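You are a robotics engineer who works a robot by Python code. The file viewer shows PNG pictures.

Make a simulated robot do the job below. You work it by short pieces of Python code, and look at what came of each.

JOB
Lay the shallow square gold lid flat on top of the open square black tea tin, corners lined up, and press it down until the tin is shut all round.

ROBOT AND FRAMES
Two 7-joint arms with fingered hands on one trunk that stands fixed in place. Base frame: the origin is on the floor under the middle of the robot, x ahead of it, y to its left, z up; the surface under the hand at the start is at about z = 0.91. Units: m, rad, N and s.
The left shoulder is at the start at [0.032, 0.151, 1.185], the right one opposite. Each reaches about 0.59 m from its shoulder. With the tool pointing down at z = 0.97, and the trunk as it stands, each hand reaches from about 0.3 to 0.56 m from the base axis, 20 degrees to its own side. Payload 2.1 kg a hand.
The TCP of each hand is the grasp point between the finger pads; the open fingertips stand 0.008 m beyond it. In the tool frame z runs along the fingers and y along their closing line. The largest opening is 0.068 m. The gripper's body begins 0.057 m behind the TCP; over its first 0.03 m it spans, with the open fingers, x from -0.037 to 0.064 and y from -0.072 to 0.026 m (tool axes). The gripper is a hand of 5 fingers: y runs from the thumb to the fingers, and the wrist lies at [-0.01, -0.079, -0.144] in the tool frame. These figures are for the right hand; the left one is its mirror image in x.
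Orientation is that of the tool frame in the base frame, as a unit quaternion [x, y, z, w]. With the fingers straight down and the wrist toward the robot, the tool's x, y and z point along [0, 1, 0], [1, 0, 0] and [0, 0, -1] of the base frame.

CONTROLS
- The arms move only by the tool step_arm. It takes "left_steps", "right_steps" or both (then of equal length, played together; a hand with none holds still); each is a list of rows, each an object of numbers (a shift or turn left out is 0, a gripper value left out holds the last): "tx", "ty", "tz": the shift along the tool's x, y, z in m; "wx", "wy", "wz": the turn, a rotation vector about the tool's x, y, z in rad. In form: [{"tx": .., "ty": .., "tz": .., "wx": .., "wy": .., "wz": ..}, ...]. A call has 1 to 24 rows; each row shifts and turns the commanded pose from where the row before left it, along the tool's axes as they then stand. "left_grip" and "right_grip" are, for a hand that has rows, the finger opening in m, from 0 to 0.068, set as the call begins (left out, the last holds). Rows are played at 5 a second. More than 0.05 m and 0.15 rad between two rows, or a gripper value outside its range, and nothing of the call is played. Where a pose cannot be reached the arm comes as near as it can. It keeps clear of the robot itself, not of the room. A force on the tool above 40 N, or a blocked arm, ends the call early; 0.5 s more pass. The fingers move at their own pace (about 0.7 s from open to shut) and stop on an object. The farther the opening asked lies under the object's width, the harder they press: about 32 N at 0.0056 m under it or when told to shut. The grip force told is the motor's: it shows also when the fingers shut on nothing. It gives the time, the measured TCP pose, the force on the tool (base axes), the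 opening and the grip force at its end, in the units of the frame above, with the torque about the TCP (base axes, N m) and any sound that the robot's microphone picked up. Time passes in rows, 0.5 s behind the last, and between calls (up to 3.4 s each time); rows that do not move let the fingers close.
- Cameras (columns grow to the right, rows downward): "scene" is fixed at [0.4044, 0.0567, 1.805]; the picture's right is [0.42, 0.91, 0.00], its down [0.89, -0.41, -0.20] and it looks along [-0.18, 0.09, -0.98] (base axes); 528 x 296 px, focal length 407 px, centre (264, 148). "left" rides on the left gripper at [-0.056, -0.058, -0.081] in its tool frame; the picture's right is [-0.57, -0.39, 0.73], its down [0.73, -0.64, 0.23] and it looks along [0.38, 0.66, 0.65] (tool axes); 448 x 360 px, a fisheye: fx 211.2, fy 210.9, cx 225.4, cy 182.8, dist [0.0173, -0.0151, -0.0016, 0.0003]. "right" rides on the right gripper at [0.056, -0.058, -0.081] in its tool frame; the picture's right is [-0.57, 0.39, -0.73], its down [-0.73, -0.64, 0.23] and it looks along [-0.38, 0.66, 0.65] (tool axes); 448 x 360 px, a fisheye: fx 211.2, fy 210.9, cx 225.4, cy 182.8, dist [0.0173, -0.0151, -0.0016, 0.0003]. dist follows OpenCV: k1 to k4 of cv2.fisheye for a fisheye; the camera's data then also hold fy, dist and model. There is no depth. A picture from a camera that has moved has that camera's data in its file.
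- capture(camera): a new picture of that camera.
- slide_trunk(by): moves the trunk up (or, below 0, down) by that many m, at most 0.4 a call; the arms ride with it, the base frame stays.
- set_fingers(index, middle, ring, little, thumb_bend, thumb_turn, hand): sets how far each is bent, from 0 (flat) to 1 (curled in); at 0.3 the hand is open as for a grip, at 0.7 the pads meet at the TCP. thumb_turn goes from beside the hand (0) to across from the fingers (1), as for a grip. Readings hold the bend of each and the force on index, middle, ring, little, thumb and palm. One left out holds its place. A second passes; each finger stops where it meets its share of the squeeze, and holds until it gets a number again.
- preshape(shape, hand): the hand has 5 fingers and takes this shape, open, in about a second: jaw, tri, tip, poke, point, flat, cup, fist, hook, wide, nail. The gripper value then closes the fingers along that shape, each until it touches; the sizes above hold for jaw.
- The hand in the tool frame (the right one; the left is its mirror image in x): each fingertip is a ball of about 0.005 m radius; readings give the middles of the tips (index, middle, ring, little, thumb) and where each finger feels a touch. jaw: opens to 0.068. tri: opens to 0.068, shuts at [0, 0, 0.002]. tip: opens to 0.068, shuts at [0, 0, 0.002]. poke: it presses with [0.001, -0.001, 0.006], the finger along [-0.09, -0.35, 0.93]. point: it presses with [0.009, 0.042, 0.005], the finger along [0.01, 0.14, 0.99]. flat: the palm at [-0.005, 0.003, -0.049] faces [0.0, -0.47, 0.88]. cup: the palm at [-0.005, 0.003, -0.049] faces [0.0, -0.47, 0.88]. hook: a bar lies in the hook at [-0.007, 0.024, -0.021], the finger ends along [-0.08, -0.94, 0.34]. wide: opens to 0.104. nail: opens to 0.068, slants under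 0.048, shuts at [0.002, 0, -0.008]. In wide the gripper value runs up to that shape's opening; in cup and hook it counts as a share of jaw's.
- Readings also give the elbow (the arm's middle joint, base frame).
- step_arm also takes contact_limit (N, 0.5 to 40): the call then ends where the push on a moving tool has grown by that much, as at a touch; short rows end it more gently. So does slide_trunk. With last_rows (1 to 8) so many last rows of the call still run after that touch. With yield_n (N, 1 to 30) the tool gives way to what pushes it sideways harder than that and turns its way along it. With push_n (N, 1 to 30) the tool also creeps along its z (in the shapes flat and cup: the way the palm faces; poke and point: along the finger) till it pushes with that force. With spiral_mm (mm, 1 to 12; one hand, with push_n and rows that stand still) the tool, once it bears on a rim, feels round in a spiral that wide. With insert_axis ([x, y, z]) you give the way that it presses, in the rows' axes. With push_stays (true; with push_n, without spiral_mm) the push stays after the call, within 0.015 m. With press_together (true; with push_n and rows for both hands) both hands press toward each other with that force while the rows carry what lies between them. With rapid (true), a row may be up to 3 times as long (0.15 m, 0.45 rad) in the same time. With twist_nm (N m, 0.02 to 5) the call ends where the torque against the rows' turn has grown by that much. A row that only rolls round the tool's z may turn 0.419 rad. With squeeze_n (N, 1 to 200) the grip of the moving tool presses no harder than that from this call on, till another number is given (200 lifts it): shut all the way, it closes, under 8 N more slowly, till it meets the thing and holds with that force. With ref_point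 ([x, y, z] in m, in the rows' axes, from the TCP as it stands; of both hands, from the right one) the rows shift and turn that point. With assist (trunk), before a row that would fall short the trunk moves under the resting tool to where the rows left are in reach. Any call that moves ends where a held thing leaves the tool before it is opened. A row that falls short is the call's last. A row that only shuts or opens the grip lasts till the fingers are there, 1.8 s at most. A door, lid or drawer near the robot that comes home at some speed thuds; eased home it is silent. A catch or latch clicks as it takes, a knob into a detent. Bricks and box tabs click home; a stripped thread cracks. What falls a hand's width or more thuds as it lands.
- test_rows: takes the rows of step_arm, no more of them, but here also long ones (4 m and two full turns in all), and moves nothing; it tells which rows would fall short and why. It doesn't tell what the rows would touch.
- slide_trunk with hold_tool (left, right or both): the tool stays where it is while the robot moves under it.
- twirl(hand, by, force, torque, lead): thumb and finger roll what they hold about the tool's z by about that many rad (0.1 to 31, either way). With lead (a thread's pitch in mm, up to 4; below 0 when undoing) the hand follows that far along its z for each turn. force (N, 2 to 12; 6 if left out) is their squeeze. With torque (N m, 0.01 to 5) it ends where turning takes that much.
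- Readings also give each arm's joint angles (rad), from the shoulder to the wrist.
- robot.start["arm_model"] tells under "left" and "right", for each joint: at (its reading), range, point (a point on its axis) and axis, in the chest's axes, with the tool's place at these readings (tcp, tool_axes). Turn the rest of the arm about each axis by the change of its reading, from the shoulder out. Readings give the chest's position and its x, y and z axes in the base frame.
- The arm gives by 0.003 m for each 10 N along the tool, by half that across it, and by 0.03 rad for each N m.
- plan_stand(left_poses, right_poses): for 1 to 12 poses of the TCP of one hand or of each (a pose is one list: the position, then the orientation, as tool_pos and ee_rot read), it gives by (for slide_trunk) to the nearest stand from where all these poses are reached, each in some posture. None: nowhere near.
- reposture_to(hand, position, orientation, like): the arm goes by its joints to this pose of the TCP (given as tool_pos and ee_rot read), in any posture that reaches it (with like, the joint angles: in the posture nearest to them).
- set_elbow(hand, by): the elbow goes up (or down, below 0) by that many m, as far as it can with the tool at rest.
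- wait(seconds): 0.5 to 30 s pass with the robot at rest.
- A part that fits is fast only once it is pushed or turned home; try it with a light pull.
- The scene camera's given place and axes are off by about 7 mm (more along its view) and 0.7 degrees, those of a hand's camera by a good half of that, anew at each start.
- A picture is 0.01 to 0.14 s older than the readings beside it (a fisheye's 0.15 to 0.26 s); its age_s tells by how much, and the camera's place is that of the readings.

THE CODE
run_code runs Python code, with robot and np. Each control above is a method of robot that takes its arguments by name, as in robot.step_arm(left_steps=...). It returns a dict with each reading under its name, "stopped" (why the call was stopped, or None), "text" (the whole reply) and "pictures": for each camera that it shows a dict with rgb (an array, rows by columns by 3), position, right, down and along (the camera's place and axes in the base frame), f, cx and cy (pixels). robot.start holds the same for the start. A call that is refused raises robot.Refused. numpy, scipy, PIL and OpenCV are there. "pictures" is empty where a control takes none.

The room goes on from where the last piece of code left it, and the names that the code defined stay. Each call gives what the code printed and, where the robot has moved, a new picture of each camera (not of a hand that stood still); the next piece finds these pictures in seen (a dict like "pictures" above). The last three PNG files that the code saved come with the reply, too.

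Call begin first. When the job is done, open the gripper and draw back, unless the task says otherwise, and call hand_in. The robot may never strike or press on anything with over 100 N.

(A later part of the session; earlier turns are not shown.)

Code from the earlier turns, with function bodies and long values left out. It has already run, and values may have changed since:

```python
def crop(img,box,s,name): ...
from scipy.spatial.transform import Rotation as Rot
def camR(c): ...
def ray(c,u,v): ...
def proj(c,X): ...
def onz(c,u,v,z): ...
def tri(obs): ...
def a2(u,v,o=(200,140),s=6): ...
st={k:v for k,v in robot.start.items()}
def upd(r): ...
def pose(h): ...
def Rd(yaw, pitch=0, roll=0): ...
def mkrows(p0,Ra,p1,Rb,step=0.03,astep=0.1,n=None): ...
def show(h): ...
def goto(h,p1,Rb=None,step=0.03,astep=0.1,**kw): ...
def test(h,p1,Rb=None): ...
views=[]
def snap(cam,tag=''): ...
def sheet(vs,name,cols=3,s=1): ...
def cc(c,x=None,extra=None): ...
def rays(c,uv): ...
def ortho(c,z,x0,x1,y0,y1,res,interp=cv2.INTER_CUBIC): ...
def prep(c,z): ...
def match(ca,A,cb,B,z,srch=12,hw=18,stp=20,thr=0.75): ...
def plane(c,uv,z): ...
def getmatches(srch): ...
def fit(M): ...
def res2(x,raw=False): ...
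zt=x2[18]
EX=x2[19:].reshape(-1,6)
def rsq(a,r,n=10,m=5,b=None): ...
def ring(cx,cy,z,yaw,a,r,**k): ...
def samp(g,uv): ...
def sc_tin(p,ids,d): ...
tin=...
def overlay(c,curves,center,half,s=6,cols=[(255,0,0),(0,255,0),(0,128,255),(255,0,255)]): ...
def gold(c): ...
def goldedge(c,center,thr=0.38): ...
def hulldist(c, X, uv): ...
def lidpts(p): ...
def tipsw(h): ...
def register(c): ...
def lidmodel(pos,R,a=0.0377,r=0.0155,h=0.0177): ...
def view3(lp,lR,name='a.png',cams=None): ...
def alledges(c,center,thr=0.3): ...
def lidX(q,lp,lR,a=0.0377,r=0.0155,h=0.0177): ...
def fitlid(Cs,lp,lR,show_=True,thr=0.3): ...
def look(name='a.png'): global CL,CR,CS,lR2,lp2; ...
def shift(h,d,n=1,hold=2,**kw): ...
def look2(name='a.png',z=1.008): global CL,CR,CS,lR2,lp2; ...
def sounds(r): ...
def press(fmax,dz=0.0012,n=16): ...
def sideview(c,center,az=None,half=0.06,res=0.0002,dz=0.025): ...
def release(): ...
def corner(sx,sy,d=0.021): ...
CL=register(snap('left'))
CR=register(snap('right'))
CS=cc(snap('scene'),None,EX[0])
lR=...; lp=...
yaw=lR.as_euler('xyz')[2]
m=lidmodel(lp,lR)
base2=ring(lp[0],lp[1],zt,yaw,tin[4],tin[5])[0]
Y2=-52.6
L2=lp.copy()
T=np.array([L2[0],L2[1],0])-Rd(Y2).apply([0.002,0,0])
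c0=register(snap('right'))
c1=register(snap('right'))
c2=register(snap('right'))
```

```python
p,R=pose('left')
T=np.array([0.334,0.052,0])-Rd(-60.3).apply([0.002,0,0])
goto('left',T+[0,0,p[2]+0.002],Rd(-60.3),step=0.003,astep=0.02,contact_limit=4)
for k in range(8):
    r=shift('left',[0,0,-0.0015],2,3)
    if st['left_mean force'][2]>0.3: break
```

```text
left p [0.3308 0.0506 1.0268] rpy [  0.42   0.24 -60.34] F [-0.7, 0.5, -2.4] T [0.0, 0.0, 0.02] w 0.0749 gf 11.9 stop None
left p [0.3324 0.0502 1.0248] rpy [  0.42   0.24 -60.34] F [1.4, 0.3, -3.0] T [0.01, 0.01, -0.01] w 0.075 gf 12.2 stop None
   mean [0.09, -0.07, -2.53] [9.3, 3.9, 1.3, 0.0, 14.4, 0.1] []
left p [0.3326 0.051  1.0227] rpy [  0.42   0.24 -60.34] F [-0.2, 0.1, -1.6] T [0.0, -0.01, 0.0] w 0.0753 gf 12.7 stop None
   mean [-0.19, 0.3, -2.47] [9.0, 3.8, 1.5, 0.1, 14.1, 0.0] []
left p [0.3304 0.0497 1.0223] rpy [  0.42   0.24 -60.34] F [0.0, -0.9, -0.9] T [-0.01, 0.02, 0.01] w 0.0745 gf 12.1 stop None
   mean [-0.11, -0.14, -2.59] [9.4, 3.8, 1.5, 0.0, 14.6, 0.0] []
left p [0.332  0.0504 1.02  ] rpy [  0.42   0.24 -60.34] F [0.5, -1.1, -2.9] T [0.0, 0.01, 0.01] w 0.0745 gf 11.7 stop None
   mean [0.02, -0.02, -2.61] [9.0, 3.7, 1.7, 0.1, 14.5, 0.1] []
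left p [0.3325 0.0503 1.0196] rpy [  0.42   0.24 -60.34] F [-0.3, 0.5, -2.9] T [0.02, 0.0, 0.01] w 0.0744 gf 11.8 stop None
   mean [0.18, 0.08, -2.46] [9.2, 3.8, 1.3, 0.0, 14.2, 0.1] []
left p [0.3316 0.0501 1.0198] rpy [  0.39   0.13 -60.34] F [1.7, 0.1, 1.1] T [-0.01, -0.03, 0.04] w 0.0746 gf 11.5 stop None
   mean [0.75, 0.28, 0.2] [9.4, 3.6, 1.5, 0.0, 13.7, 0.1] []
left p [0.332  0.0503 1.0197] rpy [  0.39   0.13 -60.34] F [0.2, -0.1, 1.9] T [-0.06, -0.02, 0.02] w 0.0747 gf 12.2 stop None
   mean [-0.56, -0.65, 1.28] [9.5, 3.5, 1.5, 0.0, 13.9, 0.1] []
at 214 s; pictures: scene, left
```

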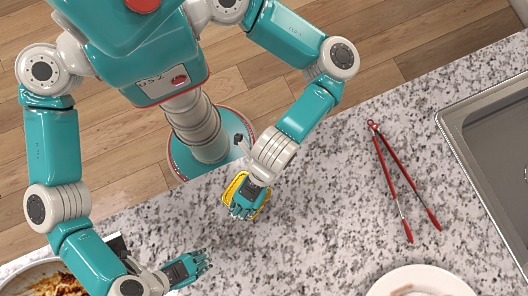

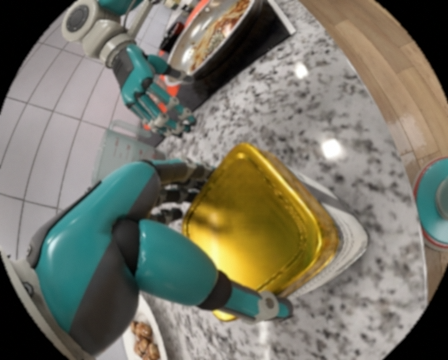

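```python
upd(robot.step_arm(left_steps=[{}]*4,left_grip=0.084)); upd(robot.step_arm(left_steps=[{}]*4,left_grip=0.098)); print(st['left_finger forces'])
p,R=pose('left'); goto('left',p+[0,0,0.025],step=0.005); goto('left',p+[0,0,0.06],step=0.012)
upd(robot.wait(seconds=0.5)); CLa=register(snap('left'))
goto('left',[0.35,0.19,1.07],Rd(-75),step=0.02); goto('left',[0.36,0.20,1.01],Rd(-85),step=0.02)
upd(robot.wait(seconds=0.5)); CL=register(snap('left')); CR=register(snap('right')); CS=cc(snap('scene'),None,EX[0])
lp=np.array([0.334,0.052,1.008]); lR=Rot.from_euler('z',-60.3,degrees=True)
for it in range(2): lp,lR,Es=fitlid([CLa,CL,CR,CS],lp,lR,thr=0.36)
cen=[lp[0],lp[1],1.0]
sheet([sideview(c,cen,half=0.065,res=0.00015,dz=0.045) for c in (CL,CR)],'a.png',cols=2)
```

```text
[0.1, 0.1, 0.0, 0.0, 0.0, 0.1]
left p [0.3325 0.0519 1.041 ] rpy [  0.42   0.24 -60.34] F [-0.4, -0.6, -0.1] T [-0.02, -0.01, -0.03] w 0.0989 gf 0.1 stop None
left p [0.3326 0.0494 1.0797] rpy [  0.42   0.24 -60.34] F [-0.5, 0.1, -0.2] T [-0.03, 0.0, 0.01] w 0.0989 gf 0.0 stop None
left n 1390 med px 0.08689238636509344 ex [-0.7743  0.8818  0.8322 -0.3515 -2.6919  1.0142]
left p [0.3508 0.1878 1.0709] rpy [ -0.27  -0.31 -75.18] F [-0.3, -0.4, -0.8] T [0.01, -0.01, 0.03] w 0.0989 gf 0.0 stop None
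left p [0.3595 0.201  1.0099] rpy [  0.22  -0.12 -84.84] F [-0.8, -0.7, 0.6] T [-0.03, -0.03, 0.0] w 0.0989 gf 0.0 stop None
left n 1352 med px 0.07285472714491448 ex [-0.1627  1.3949 -0.1784 -1.52   -2.4917  1.8438]
right n 960 med px 0.08901309692245718 ex [-0.3465 -0.5686  0.1837  0.4539  1.003  -0.2258]
lid [0.3339 0.0514 1.0085] [  0.04  -1.17 -59.64] dil [0.9456 0.7535 0.9365 0.7961] med 0.2665189896020479 [405, 241, 252, 158]
lid [0.3339 0.0514 1.0085] [  0.02  -1.11 -59.64] dil [0.938  0.8607 0.9203 0.7972] med 0.27370750634179175 [405, 244, 252, 158]
at 225 s; pictures: scene, left, a.png
```

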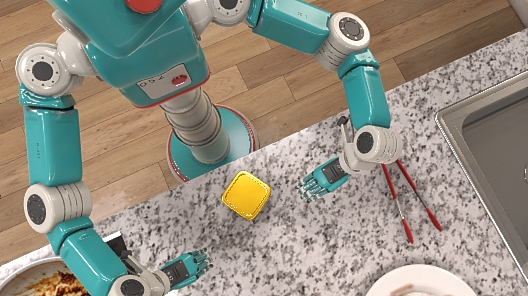

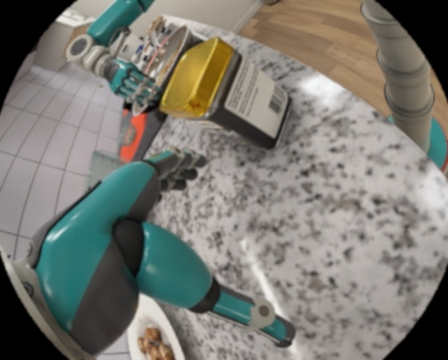

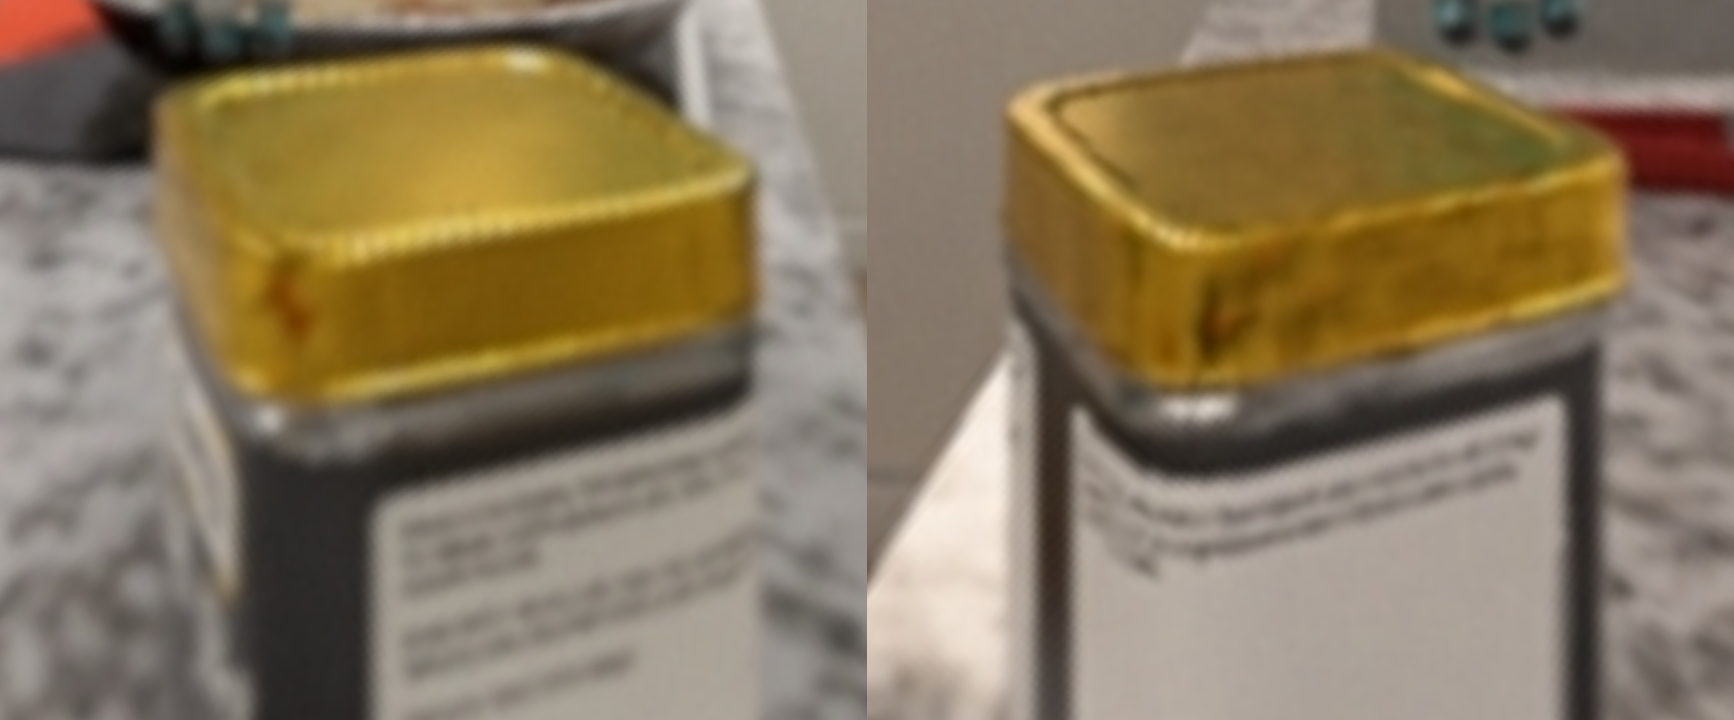

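```python
goto('left',[0.35,0.22,1.10],Rd(-70),step=0.02); goto('left',[0.33,0.26,1.18],Rd(-40),step=0.03)
goto('right',[0.39,-0.11,1.10],Rd(80),step=0.02); goto('right',[0.38,-0.13,1.18],Rd(50),step=0.03)
r=upd(robot.wait(seconds=2)); print(sounds(r))
cs=snap('scene'); cl=snap('left'); cr=snap('right')
sheet([views[0],cs],'a.png',cols=1,s=2.5)
```

```text
left p [0.3485 0.2174 1.1022] rpy [ -0.13  -0.09 -70.08] F [0.7, -0.9, 0.2] T [-0.02, -0.02, 0.01] w 0.0989 gf 0.0 stop None
left p [0.3309 0.2632 1.1784] rpy [  0.09   0.46 -40.05] F [-0.6, 0.4, 0.2] T [-0.01, 0.03, 0.01] w 0.0989 gf 0.1 stop None
right p [ 0.3861 -0.1105  1.0994] rpy [ 0.01 -0.11 80.02] F [-0.1, 0.8, -0.1] T [0.0, -0.02, 0.01] w 0.0675 gf 0.0 stop None
right p [ 0.3824 -0.1323  1.181 ] rpy [ 0.07  0.15 49.87] F [-0.3, 0.9, -0.5] T [0.03, 0.02, 0.01] w 0.0675 gf 0.0 stop None
[]
at 234 s; pictures: scene, right, left, a.png
```

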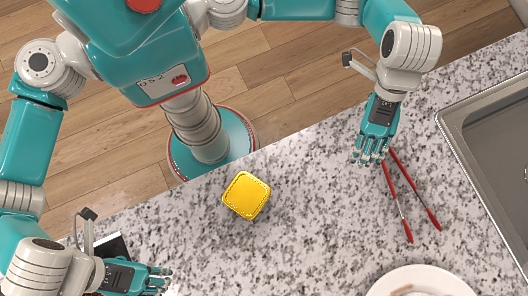

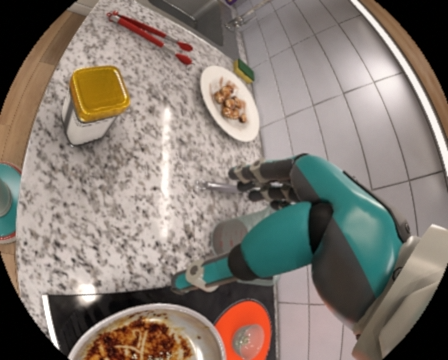

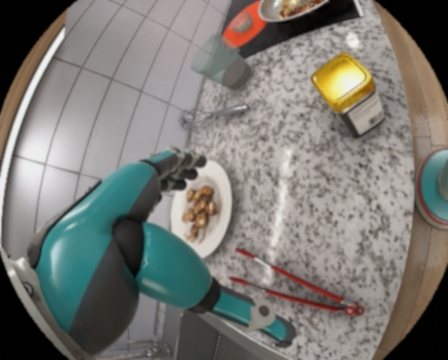

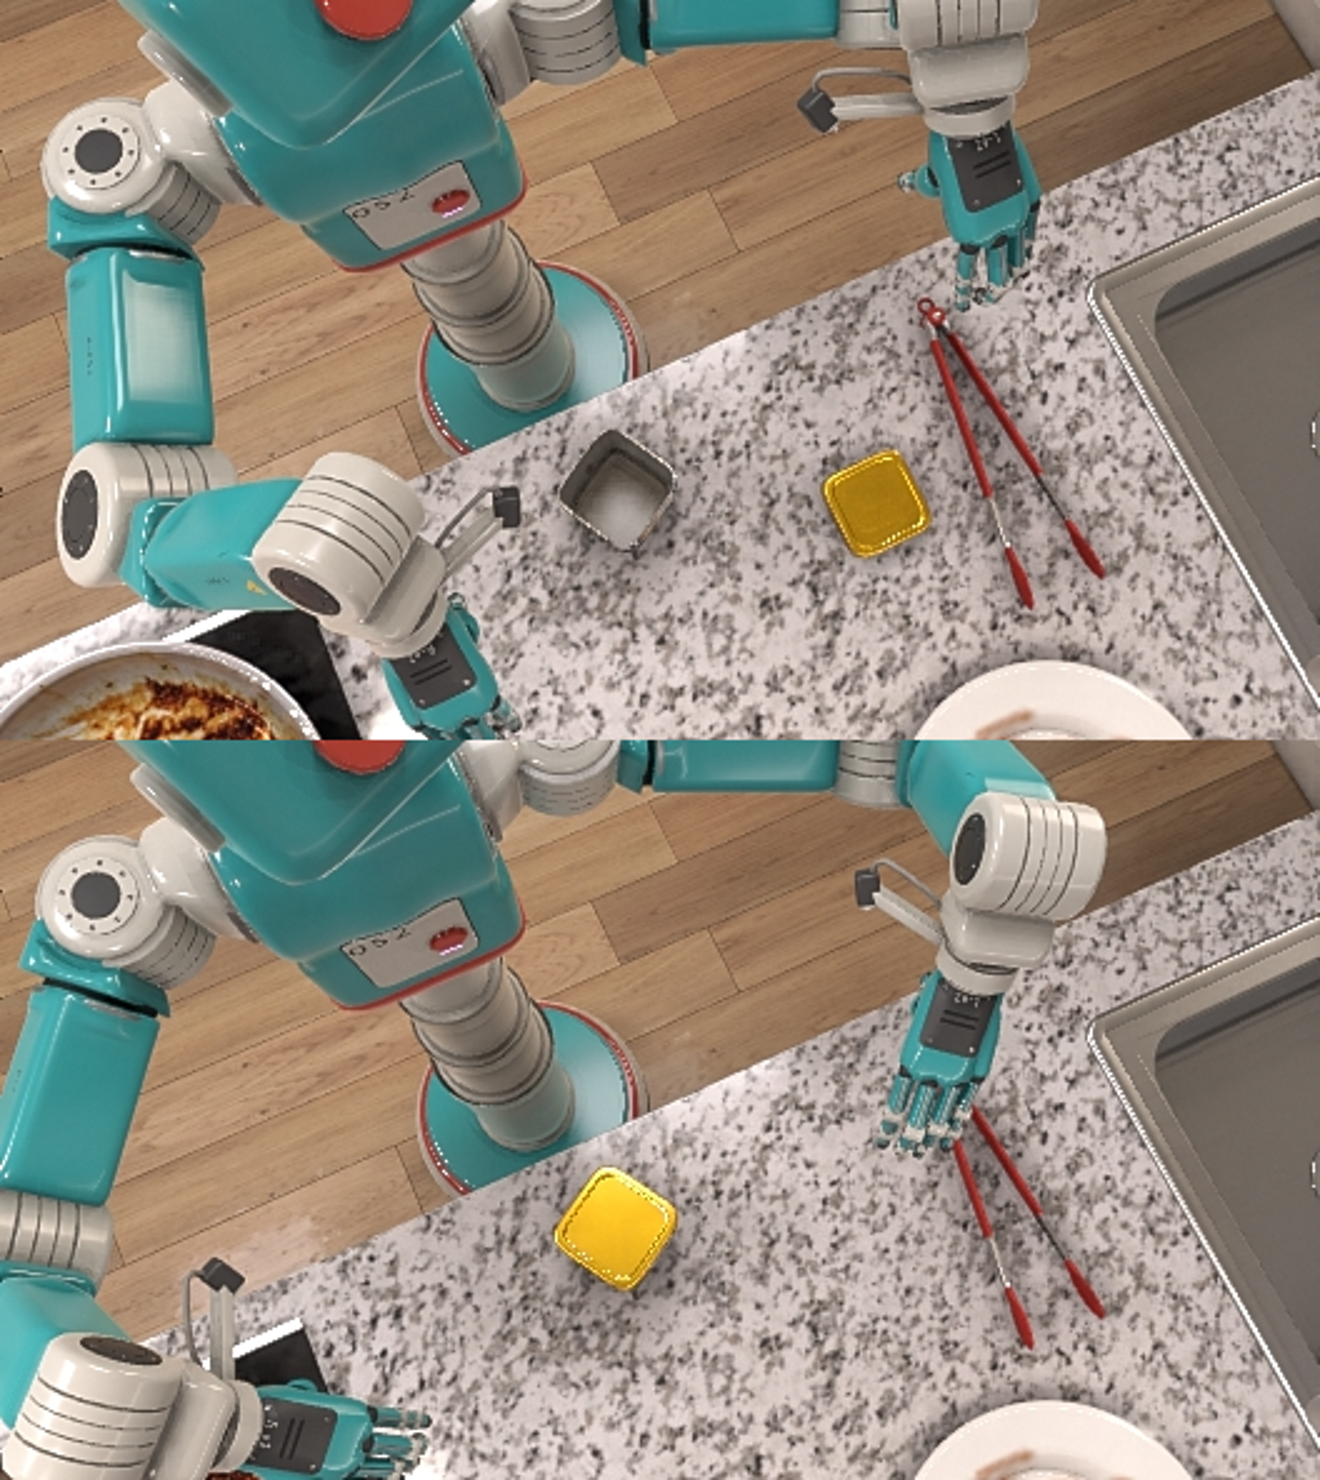

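Request:
hand_in()

```text
Handed in.
```

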